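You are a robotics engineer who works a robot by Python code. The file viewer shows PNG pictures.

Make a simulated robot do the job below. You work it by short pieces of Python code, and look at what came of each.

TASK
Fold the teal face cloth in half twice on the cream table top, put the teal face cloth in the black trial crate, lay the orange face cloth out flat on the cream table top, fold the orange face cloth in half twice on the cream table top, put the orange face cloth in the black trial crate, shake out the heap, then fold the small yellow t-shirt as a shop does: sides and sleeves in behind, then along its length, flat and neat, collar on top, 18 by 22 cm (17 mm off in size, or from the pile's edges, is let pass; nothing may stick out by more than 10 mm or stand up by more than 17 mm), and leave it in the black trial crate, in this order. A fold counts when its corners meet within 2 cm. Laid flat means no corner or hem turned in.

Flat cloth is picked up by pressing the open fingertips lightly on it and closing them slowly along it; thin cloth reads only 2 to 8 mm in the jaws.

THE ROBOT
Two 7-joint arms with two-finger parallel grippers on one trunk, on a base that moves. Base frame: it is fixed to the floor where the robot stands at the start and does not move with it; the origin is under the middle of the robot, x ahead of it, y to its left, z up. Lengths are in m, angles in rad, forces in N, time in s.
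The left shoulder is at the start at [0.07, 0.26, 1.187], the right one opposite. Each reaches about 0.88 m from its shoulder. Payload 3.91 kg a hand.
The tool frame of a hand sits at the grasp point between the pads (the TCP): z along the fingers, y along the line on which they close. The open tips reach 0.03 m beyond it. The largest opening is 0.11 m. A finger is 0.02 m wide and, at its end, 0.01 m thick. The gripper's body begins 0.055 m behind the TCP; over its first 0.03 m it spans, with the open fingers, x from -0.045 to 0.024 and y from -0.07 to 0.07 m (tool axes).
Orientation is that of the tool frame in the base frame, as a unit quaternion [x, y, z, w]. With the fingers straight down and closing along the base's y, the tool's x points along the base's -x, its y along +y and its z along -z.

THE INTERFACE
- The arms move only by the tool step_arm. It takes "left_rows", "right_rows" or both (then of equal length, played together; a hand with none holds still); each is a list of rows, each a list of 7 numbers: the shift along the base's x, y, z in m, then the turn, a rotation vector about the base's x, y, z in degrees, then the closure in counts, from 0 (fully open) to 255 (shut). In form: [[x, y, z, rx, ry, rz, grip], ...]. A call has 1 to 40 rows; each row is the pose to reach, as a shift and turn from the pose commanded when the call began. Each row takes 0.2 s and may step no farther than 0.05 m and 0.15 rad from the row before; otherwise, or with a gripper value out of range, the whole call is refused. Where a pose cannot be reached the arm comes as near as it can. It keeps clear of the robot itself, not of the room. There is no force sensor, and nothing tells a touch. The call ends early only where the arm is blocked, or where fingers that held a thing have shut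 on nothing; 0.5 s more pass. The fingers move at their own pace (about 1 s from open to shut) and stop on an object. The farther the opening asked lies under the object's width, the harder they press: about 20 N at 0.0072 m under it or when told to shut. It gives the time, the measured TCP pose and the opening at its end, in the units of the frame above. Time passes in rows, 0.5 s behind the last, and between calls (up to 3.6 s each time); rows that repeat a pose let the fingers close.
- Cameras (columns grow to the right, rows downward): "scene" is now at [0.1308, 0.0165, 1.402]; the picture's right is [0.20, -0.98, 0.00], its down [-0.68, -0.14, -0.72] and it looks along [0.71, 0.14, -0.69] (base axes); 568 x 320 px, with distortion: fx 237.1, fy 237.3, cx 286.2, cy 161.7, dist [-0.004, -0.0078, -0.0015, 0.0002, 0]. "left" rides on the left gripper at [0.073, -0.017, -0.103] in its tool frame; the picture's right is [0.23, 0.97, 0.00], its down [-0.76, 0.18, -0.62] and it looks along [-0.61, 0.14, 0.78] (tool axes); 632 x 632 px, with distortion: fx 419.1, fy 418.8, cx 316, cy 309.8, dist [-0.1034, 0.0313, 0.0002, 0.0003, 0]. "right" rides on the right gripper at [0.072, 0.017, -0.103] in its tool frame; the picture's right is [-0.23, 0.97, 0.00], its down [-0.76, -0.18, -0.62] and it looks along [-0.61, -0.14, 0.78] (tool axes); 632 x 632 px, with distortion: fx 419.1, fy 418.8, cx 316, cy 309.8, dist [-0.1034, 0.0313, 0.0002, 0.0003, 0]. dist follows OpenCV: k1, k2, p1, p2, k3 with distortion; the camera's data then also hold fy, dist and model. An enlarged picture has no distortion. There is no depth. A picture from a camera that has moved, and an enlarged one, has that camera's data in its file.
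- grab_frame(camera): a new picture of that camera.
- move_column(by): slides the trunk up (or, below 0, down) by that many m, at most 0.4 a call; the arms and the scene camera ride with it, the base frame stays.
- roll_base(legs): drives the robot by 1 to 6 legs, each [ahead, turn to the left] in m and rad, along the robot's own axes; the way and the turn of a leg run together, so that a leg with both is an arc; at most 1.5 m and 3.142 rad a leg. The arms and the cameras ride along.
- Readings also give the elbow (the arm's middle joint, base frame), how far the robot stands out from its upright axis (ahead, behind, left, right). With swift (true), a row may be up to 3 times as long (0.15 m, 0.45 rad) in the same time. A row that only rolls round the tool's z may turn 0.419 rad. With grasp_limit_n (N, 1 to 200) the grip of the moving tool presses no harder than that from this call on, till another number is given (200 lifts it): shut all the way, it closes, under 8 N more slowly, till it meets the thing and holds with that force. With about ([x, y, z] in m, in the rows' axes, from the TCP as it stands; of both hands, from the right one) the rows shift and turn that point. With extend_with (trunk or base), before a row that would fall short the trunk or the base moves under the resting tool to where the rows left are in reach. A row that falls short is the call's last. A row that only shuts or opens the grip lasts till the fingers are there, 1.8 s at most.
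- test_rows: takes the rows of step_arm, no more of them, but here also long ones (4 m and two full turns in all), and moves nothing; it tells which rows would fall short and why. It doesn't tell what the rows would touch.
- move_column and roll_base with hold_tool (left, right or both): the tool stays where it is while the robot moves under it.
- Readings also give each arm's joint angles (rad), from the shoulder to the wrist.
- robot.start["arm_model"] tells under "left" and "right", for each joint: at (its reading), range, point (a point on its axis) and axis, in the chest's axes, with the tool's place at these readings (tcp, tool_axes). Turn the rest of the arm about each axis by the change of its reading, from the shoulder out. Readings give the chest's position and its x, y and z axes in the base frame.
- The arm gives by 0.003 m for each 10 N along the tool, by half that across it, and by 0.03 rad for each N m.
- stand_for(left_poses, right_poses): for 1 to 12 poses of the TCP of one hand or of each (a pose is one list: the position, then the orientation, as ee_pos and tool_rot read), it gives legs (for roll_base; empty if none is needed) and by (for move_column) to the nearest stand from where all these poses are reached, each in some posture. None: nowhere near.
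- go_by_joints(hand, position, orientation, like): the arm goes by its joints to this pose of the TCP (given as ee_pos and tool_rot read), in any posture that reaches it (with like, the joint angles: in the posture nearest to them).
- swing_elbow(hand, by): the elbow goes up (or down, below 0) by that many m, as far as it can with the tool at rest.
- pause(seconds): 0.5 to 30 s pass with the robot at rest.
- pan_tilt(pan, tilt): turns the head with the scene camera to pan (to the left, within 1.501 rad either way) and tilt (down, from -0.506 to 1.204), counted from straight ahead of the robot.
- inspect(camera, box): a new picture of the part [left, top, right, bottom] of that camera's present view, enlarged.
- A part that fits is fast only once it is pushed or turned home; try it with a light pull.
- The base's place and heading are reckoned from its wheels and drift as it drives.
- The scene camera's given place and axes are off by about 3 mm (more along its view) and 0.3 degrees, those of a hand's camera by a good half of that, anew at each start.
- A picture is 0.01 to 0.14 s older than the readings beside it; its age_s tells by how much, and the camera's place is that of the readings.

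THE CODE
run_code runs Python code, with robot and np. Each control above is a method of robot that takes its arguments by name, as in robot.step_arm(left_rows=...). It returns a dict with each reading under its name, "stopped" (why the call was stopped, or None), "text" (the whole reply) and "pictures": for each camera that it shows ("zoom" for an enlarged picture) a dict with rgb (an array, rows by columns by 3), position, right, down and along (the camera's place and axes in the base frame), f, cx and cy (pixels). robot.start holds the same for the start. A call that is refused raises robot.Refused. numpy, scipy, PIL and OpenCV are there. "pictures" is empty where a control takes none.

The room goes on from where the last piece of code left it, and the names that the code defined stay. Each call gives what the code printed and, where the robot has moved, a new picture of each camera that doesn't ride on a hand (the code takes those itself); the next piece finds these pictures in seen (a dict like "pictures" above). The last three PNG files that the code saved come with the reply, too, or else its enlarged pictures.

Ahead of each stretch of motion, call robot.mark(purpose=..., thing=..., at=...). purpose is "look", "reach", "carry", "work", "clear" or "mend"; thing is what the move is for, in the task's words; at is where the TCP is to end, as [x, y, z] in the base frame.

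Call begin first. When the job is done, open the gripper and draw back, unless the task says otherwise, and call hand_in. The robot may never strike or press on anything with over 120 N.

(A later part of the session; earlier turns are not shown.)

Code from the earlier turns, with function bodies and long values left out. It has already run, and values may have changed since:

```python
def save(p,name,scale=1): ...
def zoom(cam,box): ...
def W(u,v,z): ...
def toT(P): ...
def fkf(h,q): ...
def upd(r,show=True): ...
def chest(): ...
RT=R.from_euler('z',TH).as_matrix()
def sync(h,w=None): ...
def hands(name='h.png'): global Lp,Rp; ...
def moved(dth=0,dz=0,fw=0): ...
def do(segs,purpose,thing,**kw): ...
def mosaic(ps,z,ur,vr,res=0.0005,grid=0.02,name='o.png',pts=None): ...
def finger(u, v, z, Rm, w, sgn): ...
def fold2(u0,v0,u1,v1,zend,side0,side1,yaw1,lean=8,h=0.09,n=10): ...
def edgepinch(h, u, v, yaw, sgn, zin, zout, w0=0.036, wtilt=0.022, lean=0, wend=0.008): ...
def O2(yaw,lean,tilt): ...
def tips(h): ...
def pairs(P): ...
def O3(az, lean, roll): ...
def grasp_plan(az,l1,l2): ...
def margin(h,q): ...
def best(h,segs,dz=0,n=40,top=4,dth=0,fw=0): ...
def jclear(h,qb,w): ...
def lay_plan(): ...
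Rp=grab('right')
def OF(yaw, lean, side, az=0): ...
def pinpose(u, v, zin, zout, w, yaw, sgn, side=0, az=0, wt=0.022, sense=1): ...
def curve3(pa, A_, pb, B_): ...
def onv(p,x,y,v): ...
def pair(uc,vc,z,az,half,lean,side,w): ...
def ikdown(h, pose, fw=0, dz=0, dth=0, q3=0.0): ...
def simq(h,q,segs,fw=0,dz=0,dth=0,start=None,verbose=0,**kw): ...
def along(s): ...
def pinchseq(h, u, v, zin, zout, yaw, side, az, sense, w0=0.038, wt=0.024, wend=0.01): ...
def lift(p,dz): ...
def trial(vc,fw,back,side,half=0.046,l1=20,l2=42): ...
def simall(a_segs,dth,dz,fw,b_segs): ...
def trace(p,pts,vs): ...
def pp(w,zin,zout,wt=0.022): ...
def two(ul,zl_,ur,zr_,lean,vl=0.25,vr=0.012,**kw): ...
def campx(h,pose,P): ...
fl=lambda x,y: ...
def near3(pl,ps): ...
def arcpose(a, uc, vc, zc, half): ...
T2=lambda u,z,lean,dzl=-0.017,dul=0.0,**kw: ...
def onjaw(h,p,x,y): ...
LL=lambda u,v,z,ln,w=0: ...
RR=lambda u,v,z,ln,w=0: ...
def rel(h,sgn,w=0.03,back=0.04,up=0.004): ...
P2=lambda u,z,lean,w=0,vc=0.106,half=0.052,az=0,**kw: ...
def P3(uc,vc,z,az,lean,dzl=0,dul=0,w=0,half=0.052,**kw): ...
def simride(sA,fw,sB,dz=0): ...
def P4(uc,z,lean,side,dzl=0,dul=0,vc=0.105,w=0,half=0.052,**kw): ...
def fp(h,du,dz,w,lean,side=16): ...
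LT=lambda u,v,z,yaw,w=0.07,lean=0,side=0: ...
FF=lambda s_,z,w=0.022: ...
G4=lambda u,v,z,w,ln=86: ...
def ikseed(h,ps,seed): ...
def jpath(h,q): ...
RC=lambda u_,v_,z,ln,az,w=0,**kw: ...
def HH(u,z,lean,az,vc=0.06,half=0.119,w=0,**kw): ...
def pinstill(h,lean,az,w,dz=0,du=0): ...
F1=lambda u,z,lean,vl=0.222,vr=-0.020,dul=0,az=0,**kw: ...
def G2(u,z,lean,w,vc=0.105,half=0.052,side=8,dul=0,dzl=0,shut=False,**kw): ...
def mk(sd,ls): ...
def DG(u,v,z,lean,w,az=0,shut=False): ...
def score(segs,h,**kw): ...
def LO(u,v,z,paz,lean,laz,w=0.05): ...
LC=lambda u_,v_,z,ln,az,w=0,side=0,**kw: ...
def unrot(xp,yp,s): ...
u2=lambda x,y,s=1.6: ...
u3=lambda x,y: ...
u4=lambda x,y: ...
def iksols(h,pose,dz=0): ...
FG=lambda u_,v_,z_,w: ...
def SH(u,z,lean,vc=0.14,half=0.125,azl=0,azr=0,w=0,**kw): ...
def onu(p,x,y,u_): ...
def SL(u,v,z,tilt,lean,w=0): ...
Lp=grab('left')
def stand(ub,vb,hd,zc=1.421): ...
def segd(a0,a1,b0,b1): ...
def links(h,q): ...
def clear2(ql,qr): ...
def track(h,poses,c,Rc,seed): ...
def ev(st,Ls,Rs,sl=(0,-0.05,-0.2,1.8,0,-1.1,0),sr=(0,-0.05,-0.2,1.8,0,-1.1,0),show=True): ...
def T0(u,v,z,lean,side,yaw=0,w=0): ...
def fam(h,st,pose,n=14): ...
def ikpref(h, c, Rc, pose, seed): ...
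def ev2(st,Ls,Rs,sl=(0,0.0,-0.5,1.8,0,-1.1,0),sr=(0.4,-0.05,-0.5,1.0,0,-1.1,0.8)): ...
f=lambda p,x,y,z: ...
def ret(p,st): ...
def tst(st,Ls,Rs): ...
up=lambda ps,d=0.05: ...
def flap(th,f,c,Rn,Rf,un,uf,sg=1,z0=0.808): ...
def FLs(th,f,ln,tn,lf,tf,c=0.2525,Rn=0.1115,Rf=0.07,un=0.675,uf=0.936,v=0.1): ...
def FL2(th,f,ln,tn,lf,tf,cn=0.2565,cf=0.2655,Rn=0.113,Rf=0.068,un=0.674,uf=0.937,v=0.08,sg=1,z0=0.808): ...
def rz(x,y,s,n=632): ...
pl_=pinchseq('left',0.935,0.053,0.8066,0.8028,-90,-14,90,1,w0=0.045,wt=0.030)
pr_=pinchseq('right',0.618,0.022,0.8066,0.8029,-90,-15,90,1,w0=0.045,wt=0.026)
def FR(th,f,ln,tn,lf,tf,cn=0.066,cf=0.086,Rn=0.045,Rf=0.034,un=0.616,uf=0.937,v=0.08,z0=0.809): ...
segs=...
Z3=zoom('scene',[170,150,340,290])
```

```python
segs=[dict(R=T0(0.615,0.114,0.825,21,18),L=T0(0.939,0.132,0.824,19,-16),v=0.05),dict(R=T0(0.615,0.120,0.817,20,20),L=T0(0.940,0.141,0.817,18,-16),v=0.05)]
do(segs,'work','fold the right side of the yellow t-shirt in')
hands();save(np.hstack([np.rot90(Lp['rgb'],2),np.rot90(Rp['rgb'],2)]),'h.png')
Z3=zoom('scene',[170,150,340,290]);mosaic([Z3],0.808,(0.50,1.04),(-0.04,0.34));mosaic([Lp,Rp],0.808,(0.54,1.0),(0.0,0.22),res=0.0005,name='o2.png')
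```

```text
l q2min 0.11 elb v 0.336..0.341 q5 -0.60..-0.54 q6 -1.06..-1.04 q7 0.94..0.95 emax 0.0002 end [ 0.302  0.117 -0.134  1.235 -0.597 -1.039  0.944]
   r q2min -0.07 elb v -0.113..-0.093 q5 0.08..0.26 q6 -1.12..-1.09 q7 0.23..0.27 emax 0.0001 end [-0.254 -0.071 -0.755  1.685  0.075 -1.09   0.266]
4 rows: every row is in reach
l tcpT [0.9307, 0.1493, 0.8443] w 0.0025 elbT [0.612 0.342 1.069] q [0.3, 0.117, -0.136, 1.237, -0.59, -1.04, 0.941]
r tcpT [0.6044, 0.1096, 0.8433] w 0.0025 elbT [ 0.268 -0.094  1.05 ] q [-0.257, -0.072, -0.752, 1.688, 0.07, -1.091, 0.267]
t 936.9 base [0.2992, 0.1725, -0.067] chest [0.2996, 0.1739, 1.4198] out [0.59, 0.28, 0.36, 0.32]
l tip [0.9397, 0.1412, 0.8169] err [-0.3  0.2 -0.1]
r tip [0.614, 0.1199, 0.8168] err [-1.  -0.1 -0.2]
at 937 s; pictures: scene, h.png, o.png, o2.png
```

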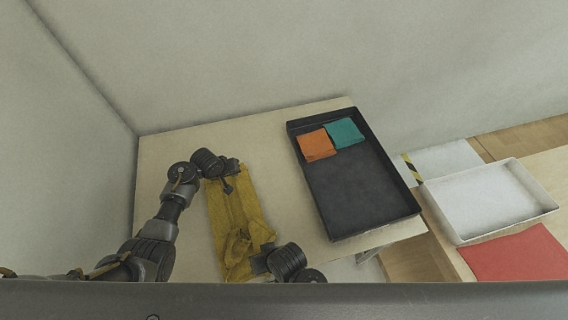

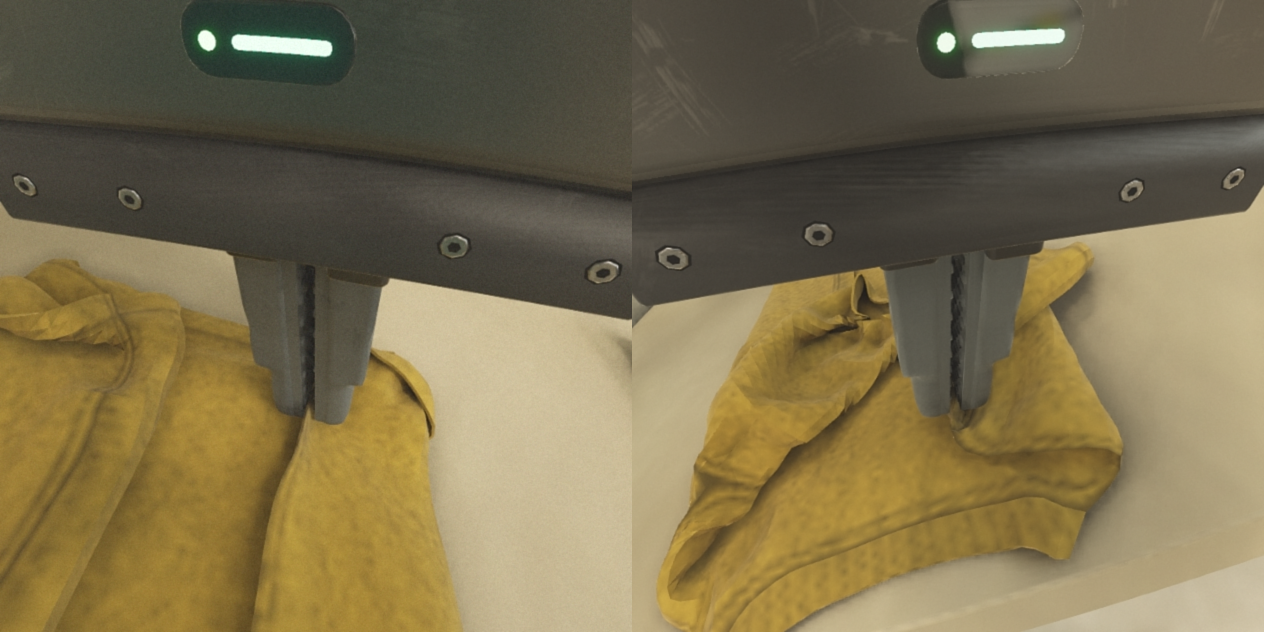

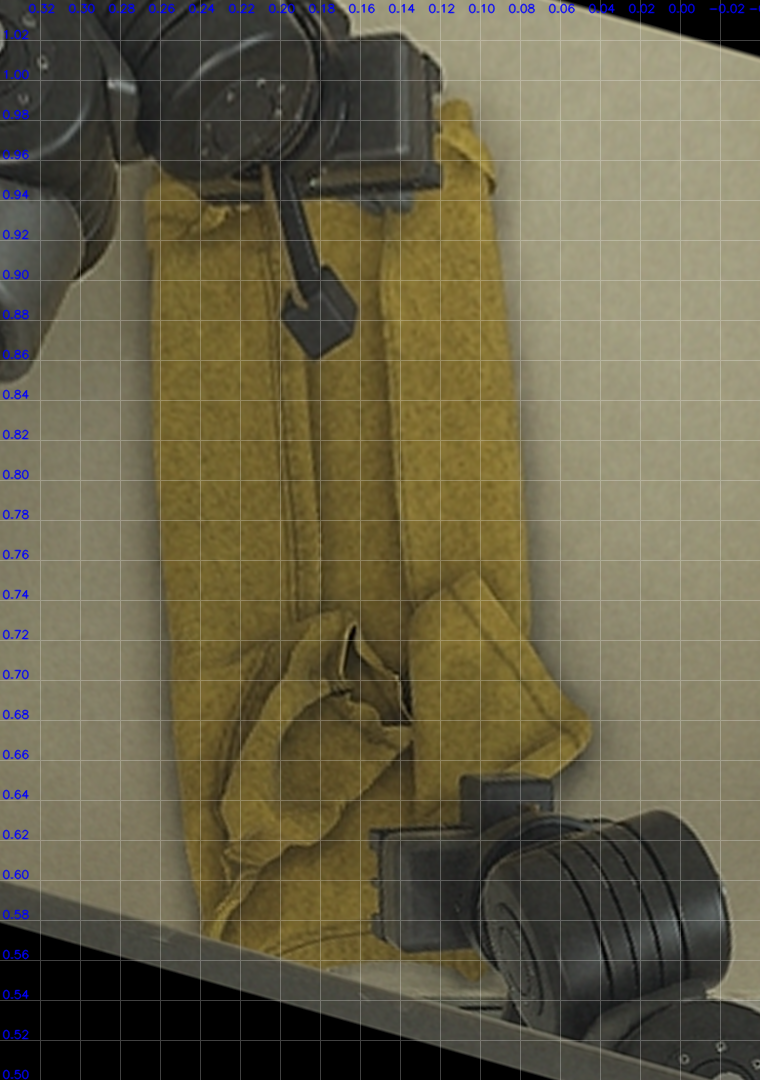

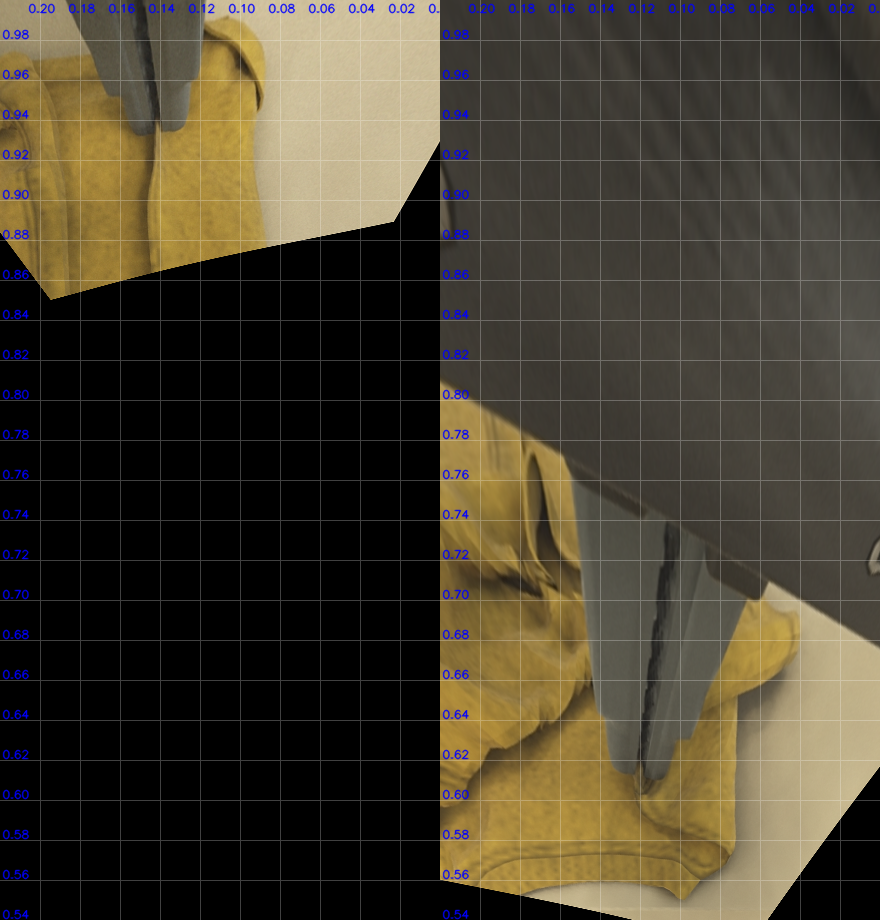

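```python
RL=OF(0,18,-14,0);RL2=OF(0,16,-6,0);RR_=OF(0,19,18,0);RR2=OF(0,18,12,0)
segs=[dict(L=finger(0.940,0.140,0.817,RL,0.026,-1),R=finger(0.615,0.1185,0.817,RR_,0.026,-1),n=2),
      dict(L=finger(0.940,0.154,0.821,RL2,0.03,-1),R=finger(0.615,0.131,0.820,RR2,0.028,-1),v=0.05),
      dict(L=finger(0.940,0.154,0.811,RL2,0.03,-1),R=finger(0.615,0.131,0.8095,RR2,0.028,-1),n=2),
      dict(L=finger(0.938,0.156,0.85,OF(0,22,-8,0),0.035,-1),R=finger(0.615,0.131,0.85,OF(0,26,14,0),0.03,-1),v=0.12),
      dict(L=T0(0.90,0.27,0.88,26,-12,0,0.04),R=T0(0.672,0.04,0.862,27,10,0,0.04))]
do(segs,'clear','right side of the yellow t-shirt')
hands();save(np.hstack([np.rot90(Lp['rgb'],2),np.rot90(Rp['rgb'],2)]),'h.png')
Z3=zoom('scene',[170,150,340,290]);mosaic([Z3],0.808,(0.50,1.04),(-0.04,0.34))
```

```text
l q2min 0.12 elb v 0.344..0.400 q5 -0.94..-0.48 q6 -1.21..-1.05 q7 0.94..1.03 emax 0.0003 end [ 0.047  0.183  0.199  1.718 -0.938 -1.155  1.034]
   r q2min -0.08 elb v -0.170..-0.094 q5 0.15..0.71 q6 -1.21..-1.11 q7 0.21..0.26 emax 0.0003 end [-0.05   0.097 -0.972  1.828  0.425 -1.214  0.226]
11 rows: every row is in reach
l tcpT [0.8876, 0.2758, 0.9062] w 0.0397 elbT [0.533 0.403 1.051] q [0.047, 0.19, 0.187, 1.719, -0.929, -1.155, 1.038]
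r tcpT [0.6575, 0.035, 0.8881] w 0.0397 elbT [ 0.318 -0.168  1.04 ] q [-0.061, 0.093, -0.958, 1.831, 0.415, -1.213, 0.22]
t 940.2 base [0.2992, 0.1725, -0.067] chest [0.2998, 0.1739, 1.4199] out [0.52, 0.28, 0.44, 0.34]
l tip [0.9006, 0.2697, 0.8798] err [ 0.6 -0.3 -0.2]
r tip [0.6709, 0.0402, 0.8618] err [-1.1  0.2 -0.2]
at 940 s; pictures: scene, h.png, o.png
```

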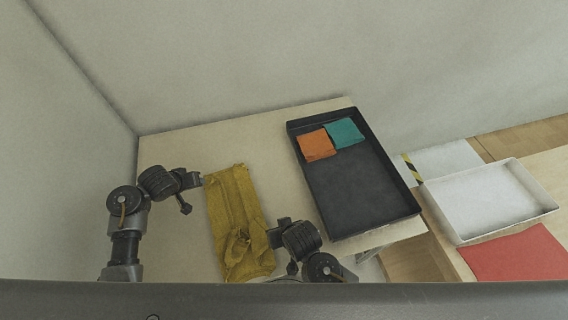

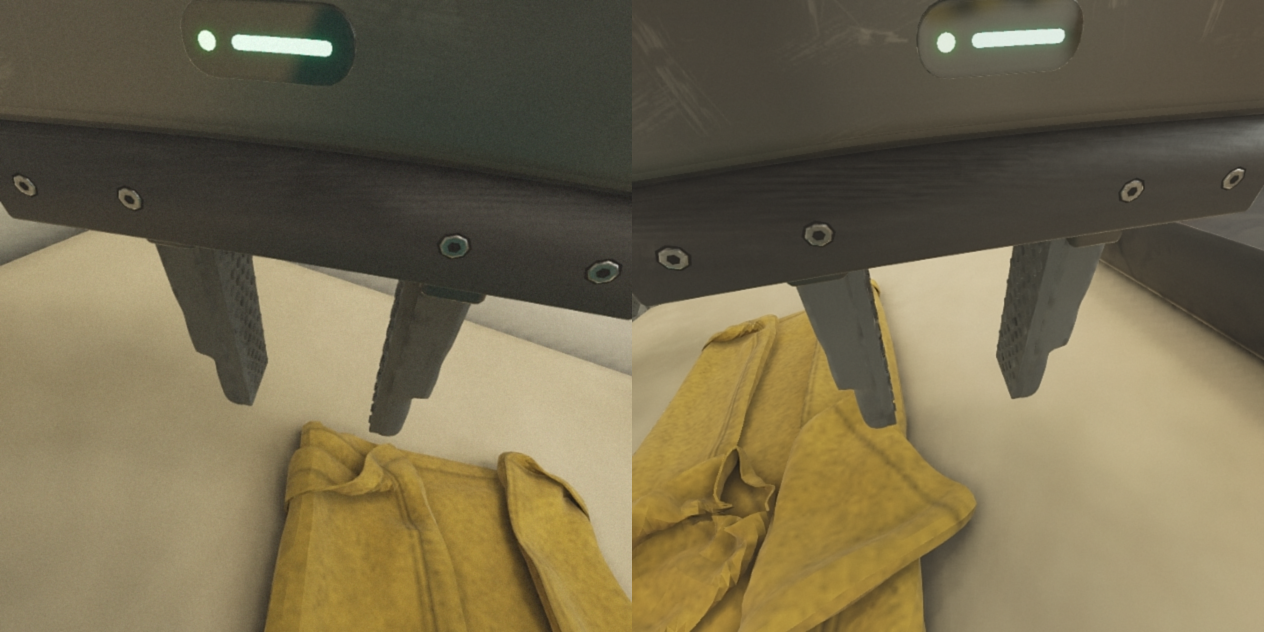

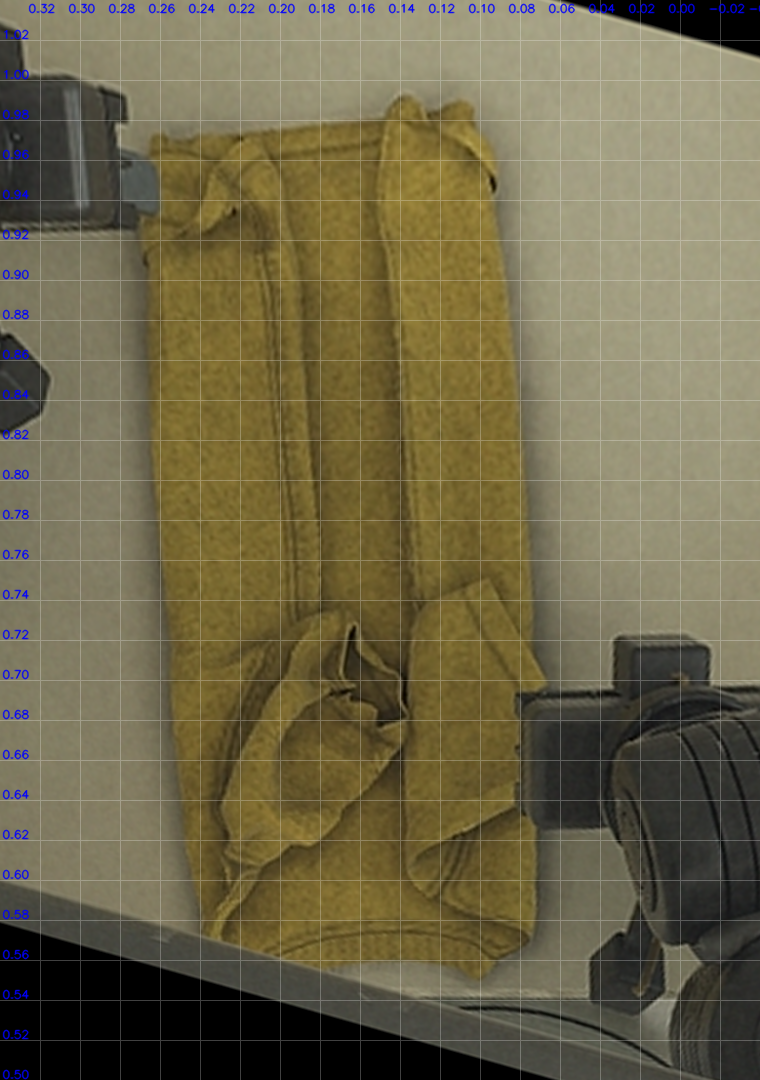

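```python
hd0=np.degrees(np.arctan2(*(RT.T@chest()[1][:,0])[[1,0]]));print(hd0)
for d in (8,15,23):
    c_,Rc_,qs=moved(np.radians(d))
    print(d,{h:(qs[h].round(2).tolist(),toT(c_+Rc_@fkf(h,qs[h])[2][3]).round(3).tolist()) for h in qs})
```

```text
-15.731356375394082
8 {'left': ([0.16, 0.15, 0.01, 1.61, -0.84, -1.16, 0.95], [0.528, 0.404, 1.055]), 'right': ([-0.07, 0.18, -0.99, 1.9, 0.57, -1.21, 0.24], [0.348, -0.198, 1.043])}
15 {'left': ([0.25, 0.11, -0.14, 1.51, -0.75, -1.15, 0.88], [0.525, 0.406, 1.063]), 'right': ([-0.09, 0.25, -1.01, 1.96, 0.73, -1.2, 0.24], [0.377, -0.22, 1.047])}
23 {'left': ([0.35, 0.05, -0.3, 1.37, -0.67, -1.12, 0.81], [0.521, 0.406, 1.075]), 'right': ([-0.13, 0.32, -1.03, 2.02, 0.92, -1.18, 0.22], [0.412, -0.236, 1.053])}
at 940 s; pictures: none, as the robot has not moved
```

```python
mosaic([Rp],0.812,(0.60,0.78),(0.0,0.20),res=0.00025)
# heights from the earlier scene picture are not usable here; use both hands' views
save(np.rot90(zoom('right',[260,0,632,300])['rgb'],2).copy(),'z.png',1.5)
```

```text
at 940 s; pictures: o.png, z.png
```

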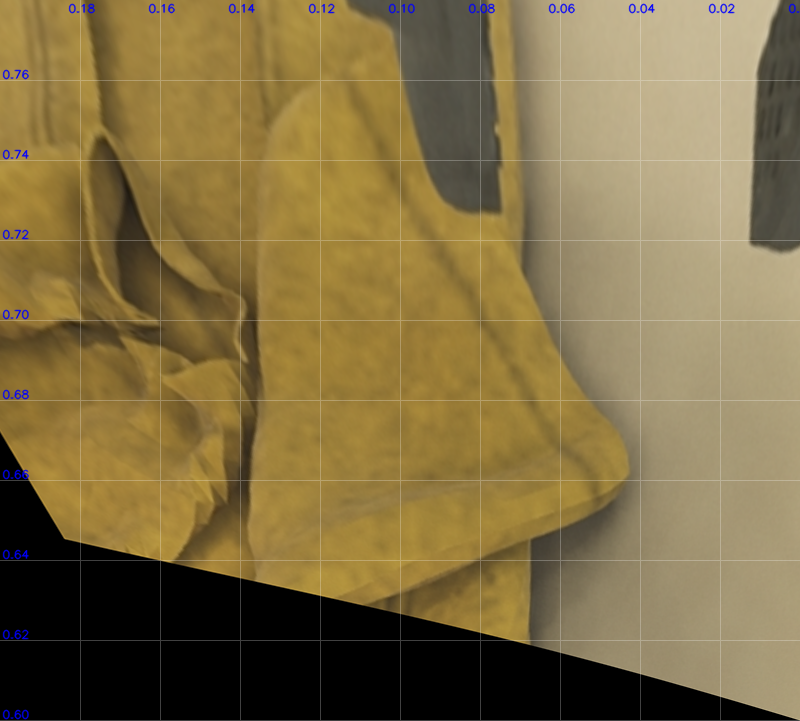

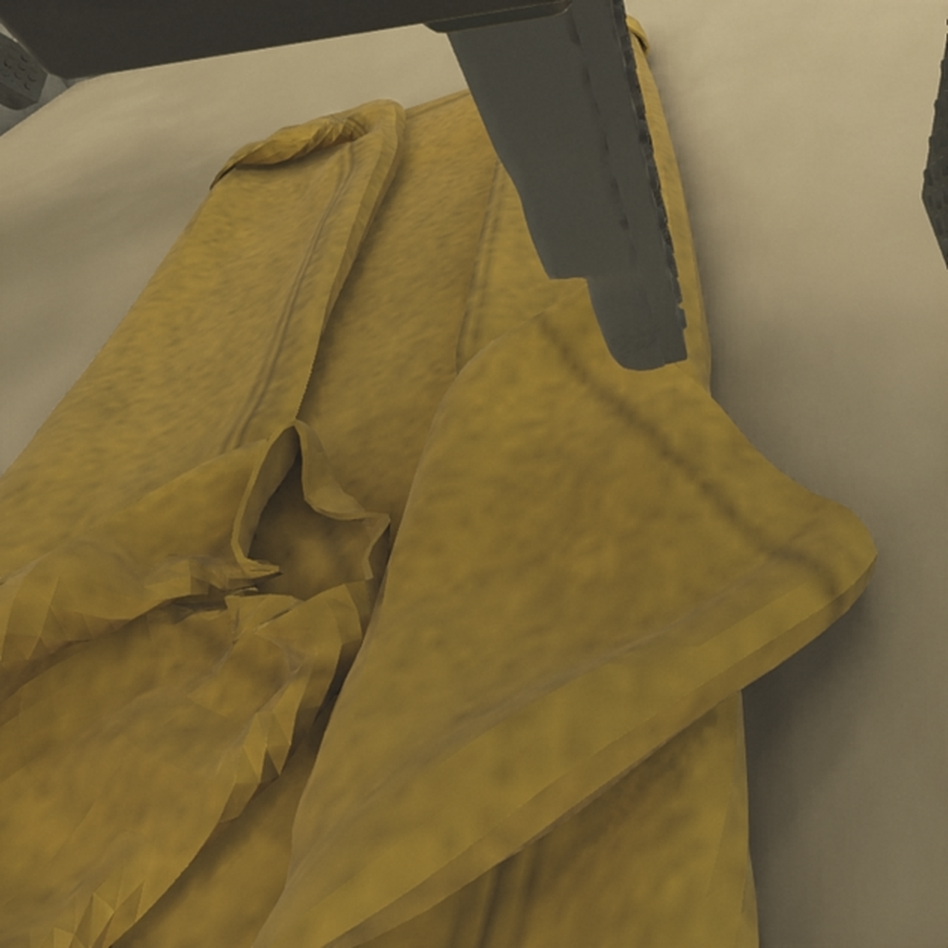

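```python
Rm=OF(0,18,8,0)
segs=[dict(R=finger(0.664,0.066,0.832,Rm,0.036,1),v=0.12),dict(R=finger(0.664,0.065,0.8095,Rm,0.036,1),v=0.06),
      dict(R=finger(0.664,0.064,0.809,Rm,0.022,1),n=2),dict(R=finger(0.664,0.063,0.8085,Rm,0.010,1),n=2),dict(R=finger(0.664,0.063,0.8085,Rm,0.0,1),n=1),dict(R=finger(0.664,0.063,0.8085,Rm,0.0,1),n=2),
      dict(R=T0(0.666,0.095,0.858,25,14),v=0.1)]
if do(segs,'work','tuck the right sleeve of the yellow t-shirt in'):
    hands();save(np.rot90(Rp['rgb'],2).copy(),'h.png',1.4)
```

```text
r q2min -0.03 elb v -0.155..-0.127 q5 0.32..0.40 q6 -1.31..-1.19 q7 0.22..0.23 emax 0.0001 end [-0.084 -0.01  -0.956  1.752  0.373 -1.192  0.223]
14 rows: every row is in reach
l tcpT [0.8873, 0.2754, 0.9065] w 0.0397 elbT [0.533 0.402 1.051] q [0.047, 0.188, 0.188, 1.721, -0.93, -1.157, 1.04]
r tcpT [0.6531, 0.0877, 0.8843] w 0.0 elbT [ 0.321 -0.129  1.042] q [-0.079, -0.007, -0.967, 1.752, 0.382, -1.197, 0.225]
t 943.5 base [0.2992, 0.1725, -0.067] chest [0.2998, 0.1739, 1.4199] out [0.52, 0.28, 0.44, 0.33]
r tip [0.6654, 0.0949, 0.8579] err [-0.6 -0.1 -0.1]
at 944 s; pictures: scene, h.png
```

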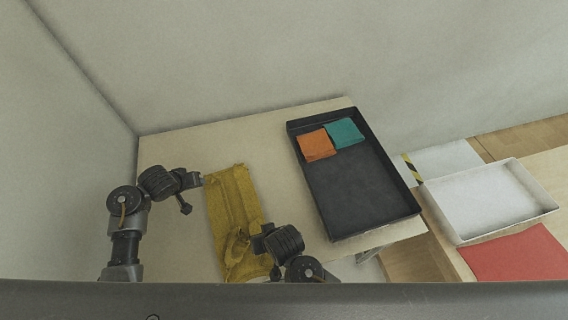

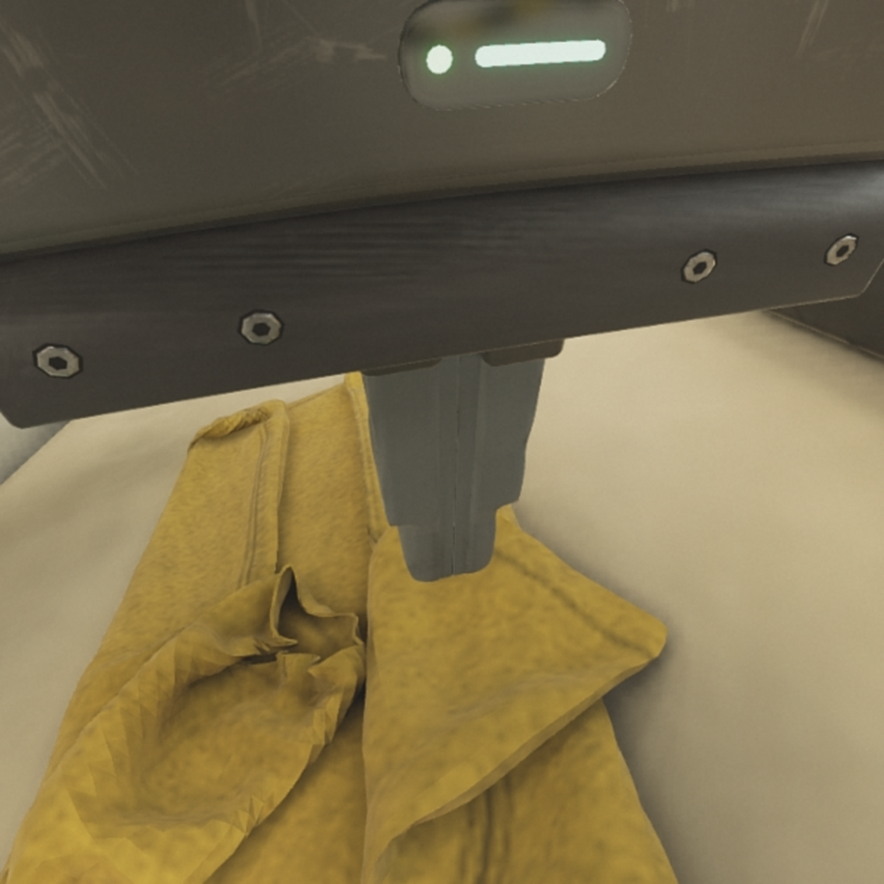

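```python
mosaic([Rp],0.805,(0.60,0.78),(0.0,0.20),res=0.00025)
```

```text
at 944 s; pictures: o.png
```

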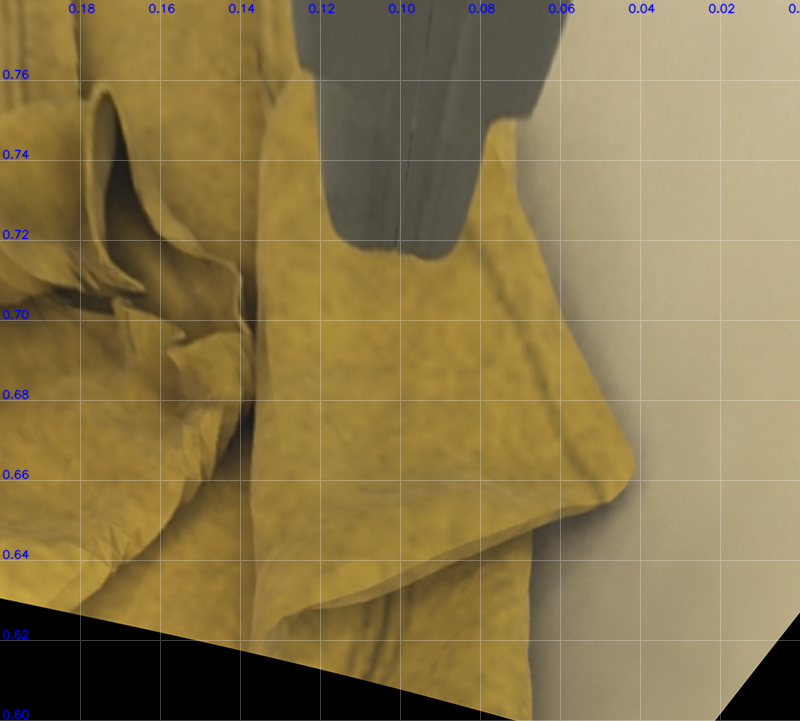

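```python
pr_=pinchseq('right',0.666,0.066,0.8068,0.8025,-90,-12,90,1,w0=0.038,wt=0.022)
segs=[dict(R=lift(pr_[0],0.028),v=0.15),dict(R=pr_[0],v=0.07)]+[dict(R=b,n=1) for b in pr_[1:]]+[dict(R=pr_[-1],n=2),dict(R=T0(0.666,0.085,0.848,23,14),v=0.1)]
if do(segs,'mend','right sleeve of the yellow t-shirt'):
    hands();save(np.rot90(Rp['rgb'],2).copy(),'h.png',1.4)
```

```text
r q2min -0.13 elb v -0.130..-0.089 q5 0.25..0.40 q6 -1.44..-1.20 q7 0.15..0.23 emax 0.0002 end [-0.132 -0.052 -0.84   1.734  0.317 -1.197  0.152]
15 rows: every row is in reach
l tcpT [0.8873, 0.2754, 0.9065] w 0.0397 elbT [0.533 0.402 1.051] q [0.047, 0.188, 0.188, 1.721, -0.93, -1.157, 1.04]
r tcpT [0.6534, 0.0781, 0.8743] w 0.0037 elbT [ 0.308 -0.111  1.044] q [-0.134, -0.051, -0.841, 1.737, 0.314, -1.194, 0.159]
t 952.0 base [0.2992, 0.1725, -0.067] chest [0.2998, 0.174, 1.4199] out [0.52, 0.28, 0.44, 0.33]
r tip [0.6648, 0.0854, 0.8476] err [-1.2  0.4 -0.4]
at 952 s; pictures: scene, h.png
```

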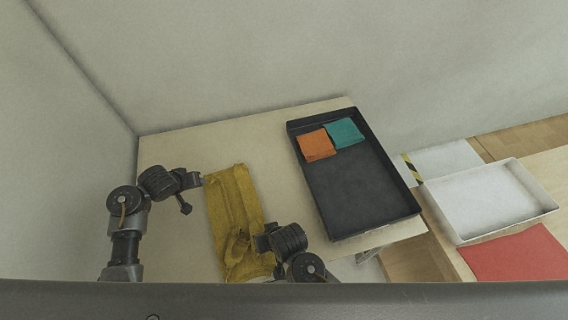

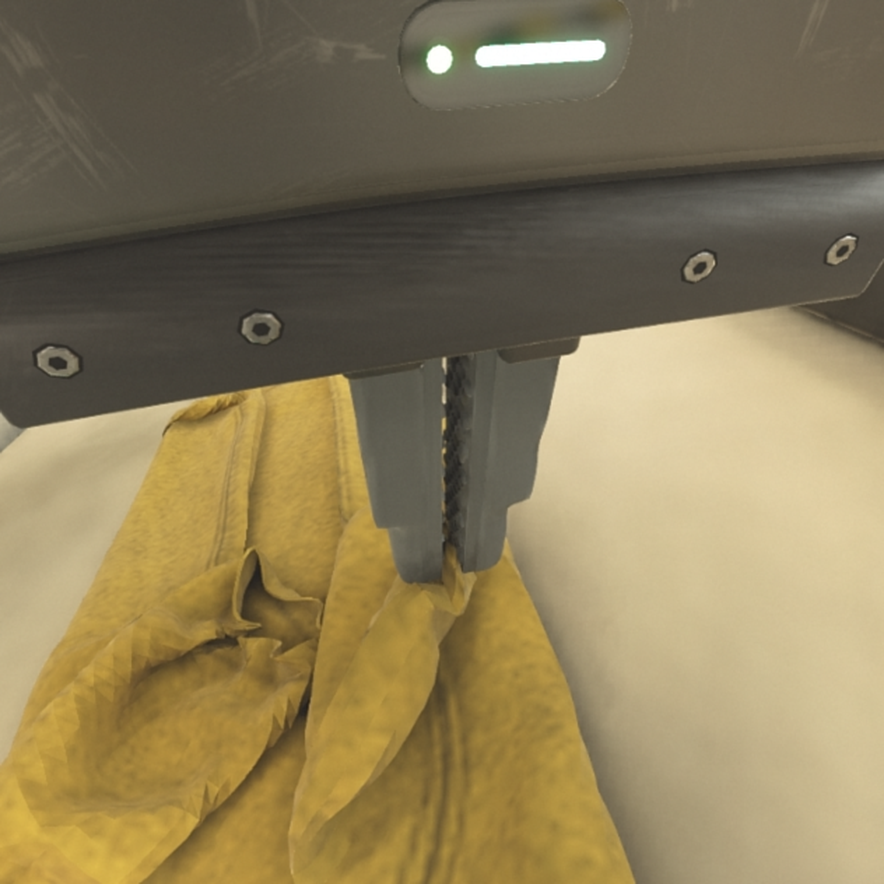

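```python
robot.mark(purpose='work',thing='tuck the right sleeve of the yellow t-shirt in',at=W(0.668,0.112,0.855).tolist())
upd(robot.roll_base(legs=[[0,float(np.radians(7-hd0))]],hold_tool='both'));sync('left');sync('right')
segs=[dict(R=T0(0.668,0.125,0.872,28,16),v=0.1),dict(R=T0(0.670,0.168,0.868,28,18),v=0.1),dict(R=T0(0.669,0.145,0.848,25,16),v=0.08),dict(R=T0(0.668,0.114,0.828,20,12),v=0.08)]
if do(segs,'work','tuck the right sleeve of the yellow t-shirt in'):
    hands();save(np.rot90(Rp['rgb'],2).copy(),'h.png',1.4)
    Z3=zoom('scene',[205,150,375,290]);mosaic([Z3],0.81,(0.50,1.04),(-0.04,0.34))
```

```text
l tcpT [0.8889, 0.271, 0.9071] w 0.0397 elbT [0.524 0.402 1.074] q [0.347, 0.042, -0.291, 1.375, -0.66, -1.127, 0.808]
r tcpT [0.654, 0.0749, 0.8746] w 0.0037 elbT [ 0.358 -0.175  1.048] q [-0.253, 0.124, -0.749, 1.943, 0.545, -1.166, 0.246]
t 956.1 base [0.3026, 0.1747, 0.316] chest [0.2997, 0.1738, 1.4199] out [0.6, 0.28, 0.33, 0.36]
   r q2min 0.01 elb v -0.171..-0.124 q5 0.65..0.83 q6 -1.18..-1.06 q7 0.09..0.20 emax 0.0003 end [-0.175  0.047 -0.828  1.802  0.675 -1.185  0.199]
11 rows: every row is in reach
l tcpT [0.8887, 0.2708, 0.9071] w 0.0397 elbT [0.524 0.401 1.074] q [0.347, 0.042, -0.291, 1.375, -0.66, -1.127, 0.808]
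r tcpT [0.6576, 0.108, 0.8555] w 0.0028 elbT [ 0.382 -0.14   1.043] q [-0.175, 0.044, -0.831, 1.799, 0.691, -1.18, 0.182]
t 958.8 base [0.3026, 0.1747, 0.316] chest [0.2996, 0.1737, 1.4199] out [0.6, 0.28, 0.33, 0.33]
r tip [0.6677, 0.1142, 0.8279] err [-0.3  0.2 -0.1]
at 959 s; pictures: scene, h.png, o.png
```

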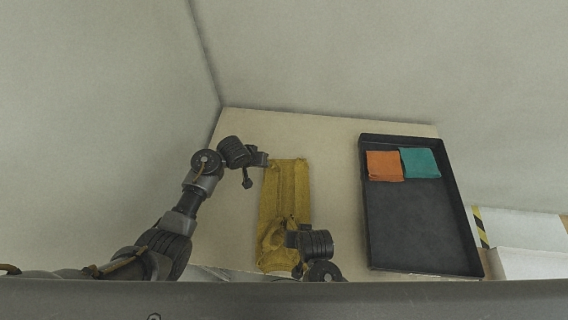

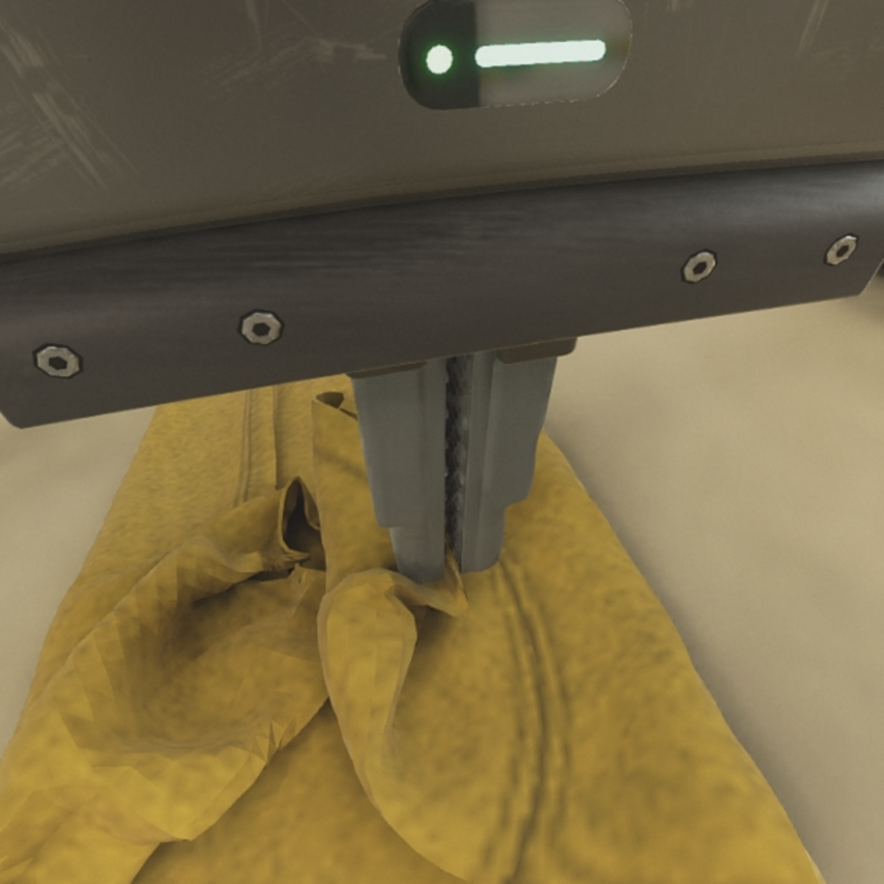

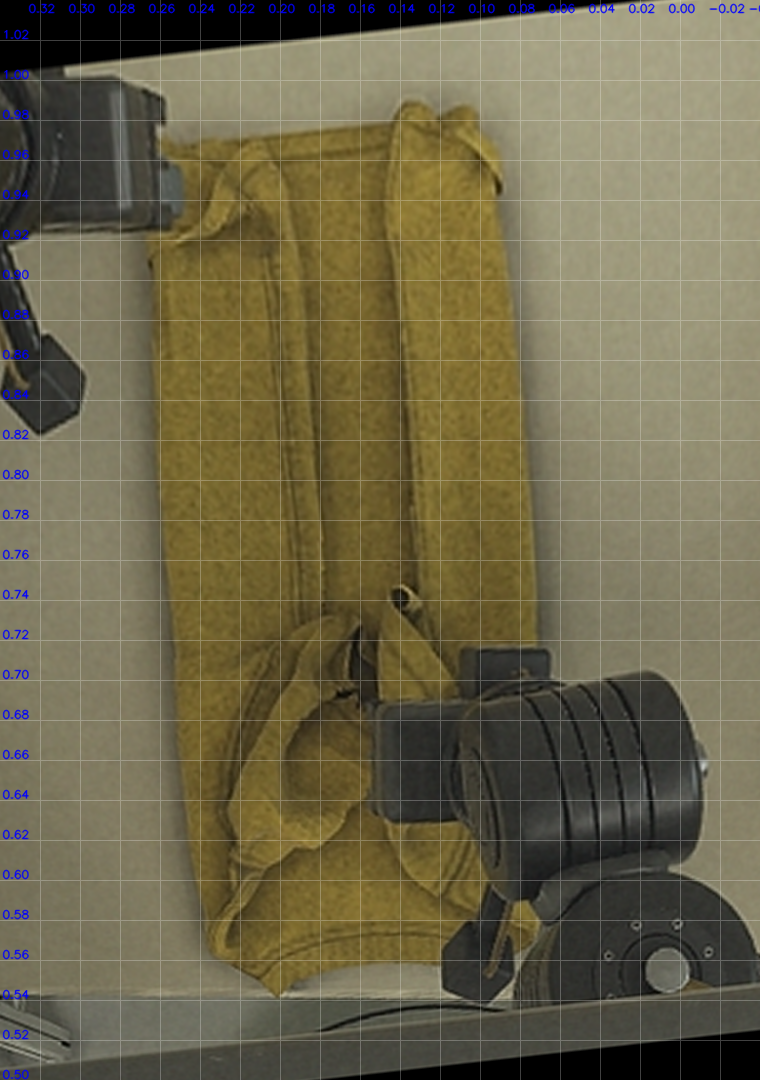

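```python
segs=[dict(R=T0(0.669,0.128,0.868,27,16),v=0.12),dict(R=T0(0.671,0.162,0.876,28,19),v=0.12),dict(R=T0(0.673,0.190,0.858,25,22),v=0.1),dict(R=T0(0.675,0.205,0.836,21,24),v=0.08)]
if do(segs,'work','fold the right sleeve of the yellow t-shirt in'):
    hands();save(np.rot90(Rp['rgb'],2).copy(),'h.png',1.4)
    Z3=zoom('scene',[205,150,375,290]);mosaic([Z3],0.81,(0.50,1.04),(-0.04,0.34))
```

```text
r q2min -0.09 elb v -0.152..-0.092 q5 0.20..0.80 q6 -1.15..-1.05 q7 0.13..0.43 emax 0.0002 end [-0.192 -0.094 -0.676  1.696  0.204 -1.046  0.433]
8 rows: every row is in reach
l tcpT [0.8888, 0.271, 0.907] w 0.0397 elbT [0.524 0.401 1.074] q [0.347, 0.042, -0.29, 1.377, -0.661, -1.129, 0.808]
r tcpT [0.6648, 0.1926, 0.8611] w 0.0028 elbT [ 0.373 -0.092  1.047] q [-0.195, -0.094, -0.672, 1.698, 0.201, -1.047, 0.433]
t 961.0 base [0.3026, 0.1747, 0.316] chest [0.2997, 0.1739, 1.4194] out [0.6, 0.28, 0.33, 0.32]
r tip [0.6746, 0.2048, 0.8355] err [-0.4 -0.2 -0.5]
at 961 s; pictures: scene, h.png, o.png
```

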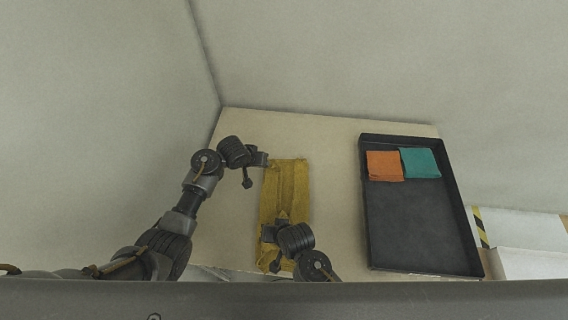

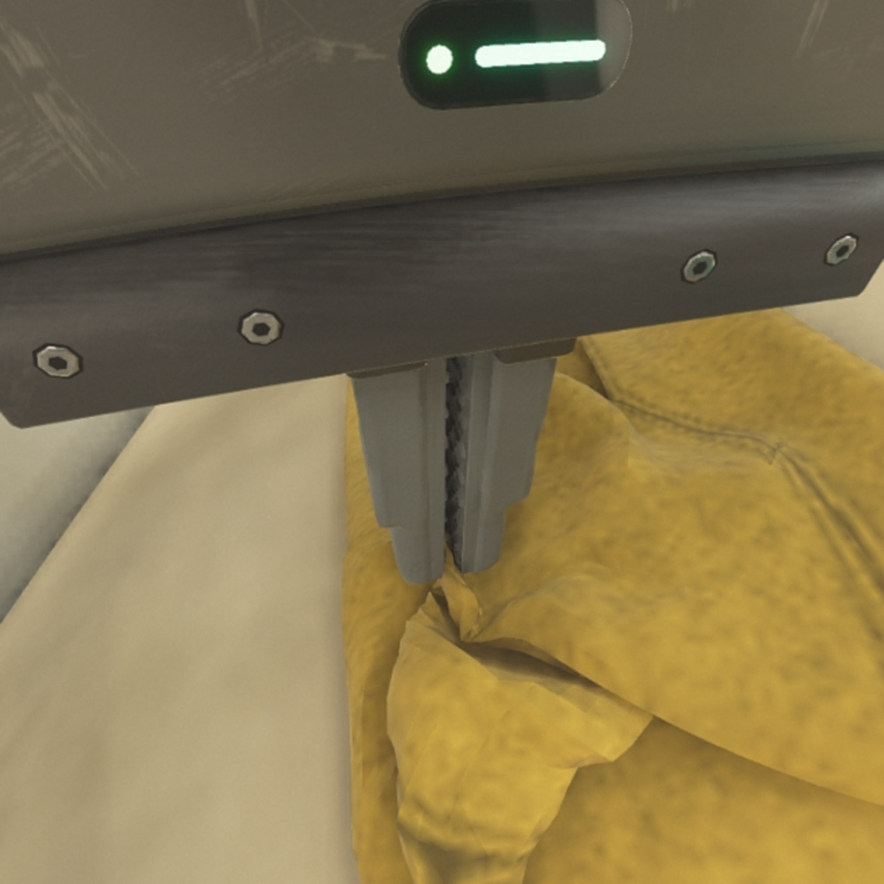

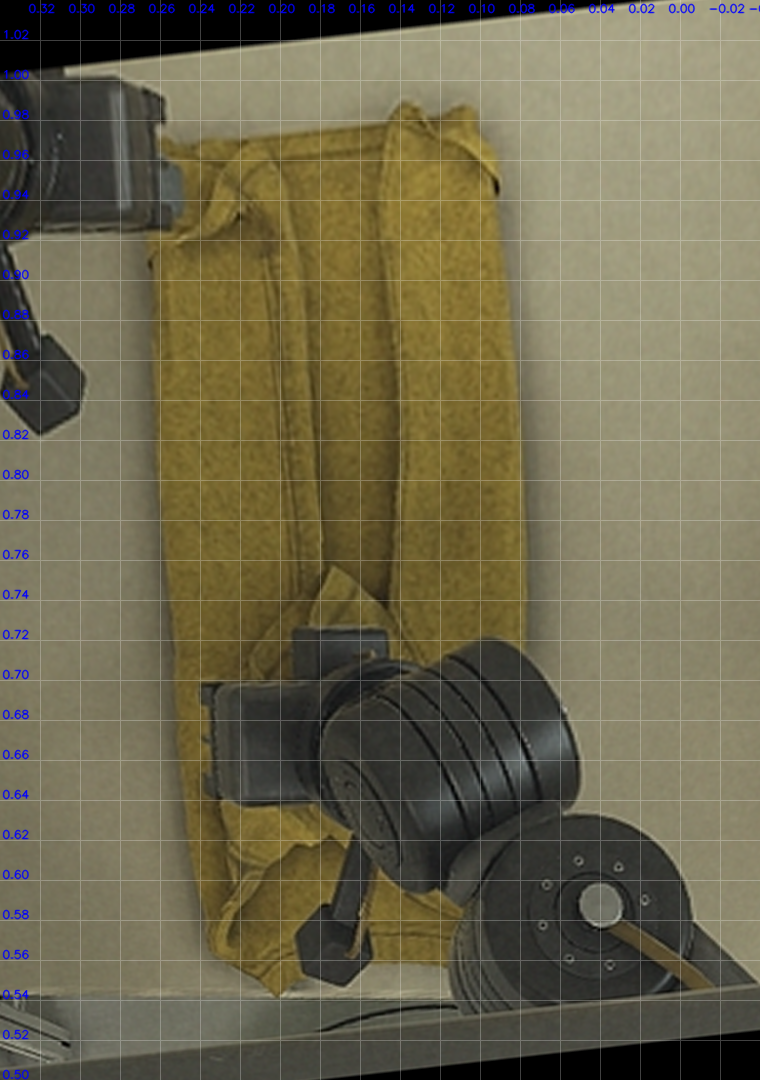

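```python
RR_=OF(0,19,22,0);RR2=OF(0,16,14,0)
segs=[dict(R=finger(0.675,0.2035,0.824,RR_,0,-1),v=0.06),dict(R=finger(0.675,0.2035,0.824,RR2,0.024,-1),n=2),dict(R=finger(0.675,0.213,0.823,RR2,0.024,-1),v=0.05),
      dict(R=finger(0.675,0.213,0.8135,RR2,0.02,-1),n=2),dict(R=finger(0.674,0.211,0.86,OF(0,25,16,0),0.02,-1),v=0.12),dict(R=T0(0.66,0.03,0.88,30,22,0,0.0))]
if do(segs,'clear','right sleeve of the yellow t-shirt'):
    hands();save(np.rot90(Rp['rgb'],2).copy(),'h.png',1.6)
    Z3=zoom('scene',[205,150,375,290]);mosaic([Z3],0.81,(0.50,1.04),(-0.04,0.34));Za=zoom('scene',[245,205,325,280]);save(Za,'z.png',2.4)
```

```text
r q2min -0.13 elb v -0.313..-0.066 q5 0.17..0.87 q6 -1.23..-0.98 q7 0.36..0.83 emax 0.0003 end [-0.225  0.516 -0.841  2.118  0.171 -0.982  0.829]
13 rows: every row is in reach
l tcpT [0.8888, 0.2704, 0.9071] w 0.0397 elbT [0.524 0.401 1.074] q [0.347, 0.042, -0.29, 1.377, -0.663, -1.129, 0.808]
r tcpT [0.6452, 0.0184, 0.9039] w 0.0 elbT [ 0.391 -0.313  1.083] q [-0.227, 0.518, -0.841, 2.119, 0.169, -0.981, 0.834]
t 964.0 base [0.3026, 0.1747, 0.316] chest [0.2997, 0.1732, 1.4193] out [0.6, 0.28, 0.33, 0.51]
r tip [0.659, 0.0297, 0.8798] err [-1.  -0.3 -0.2]
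at 964 s; pictures: scene, h.png, o.png, z.png
```

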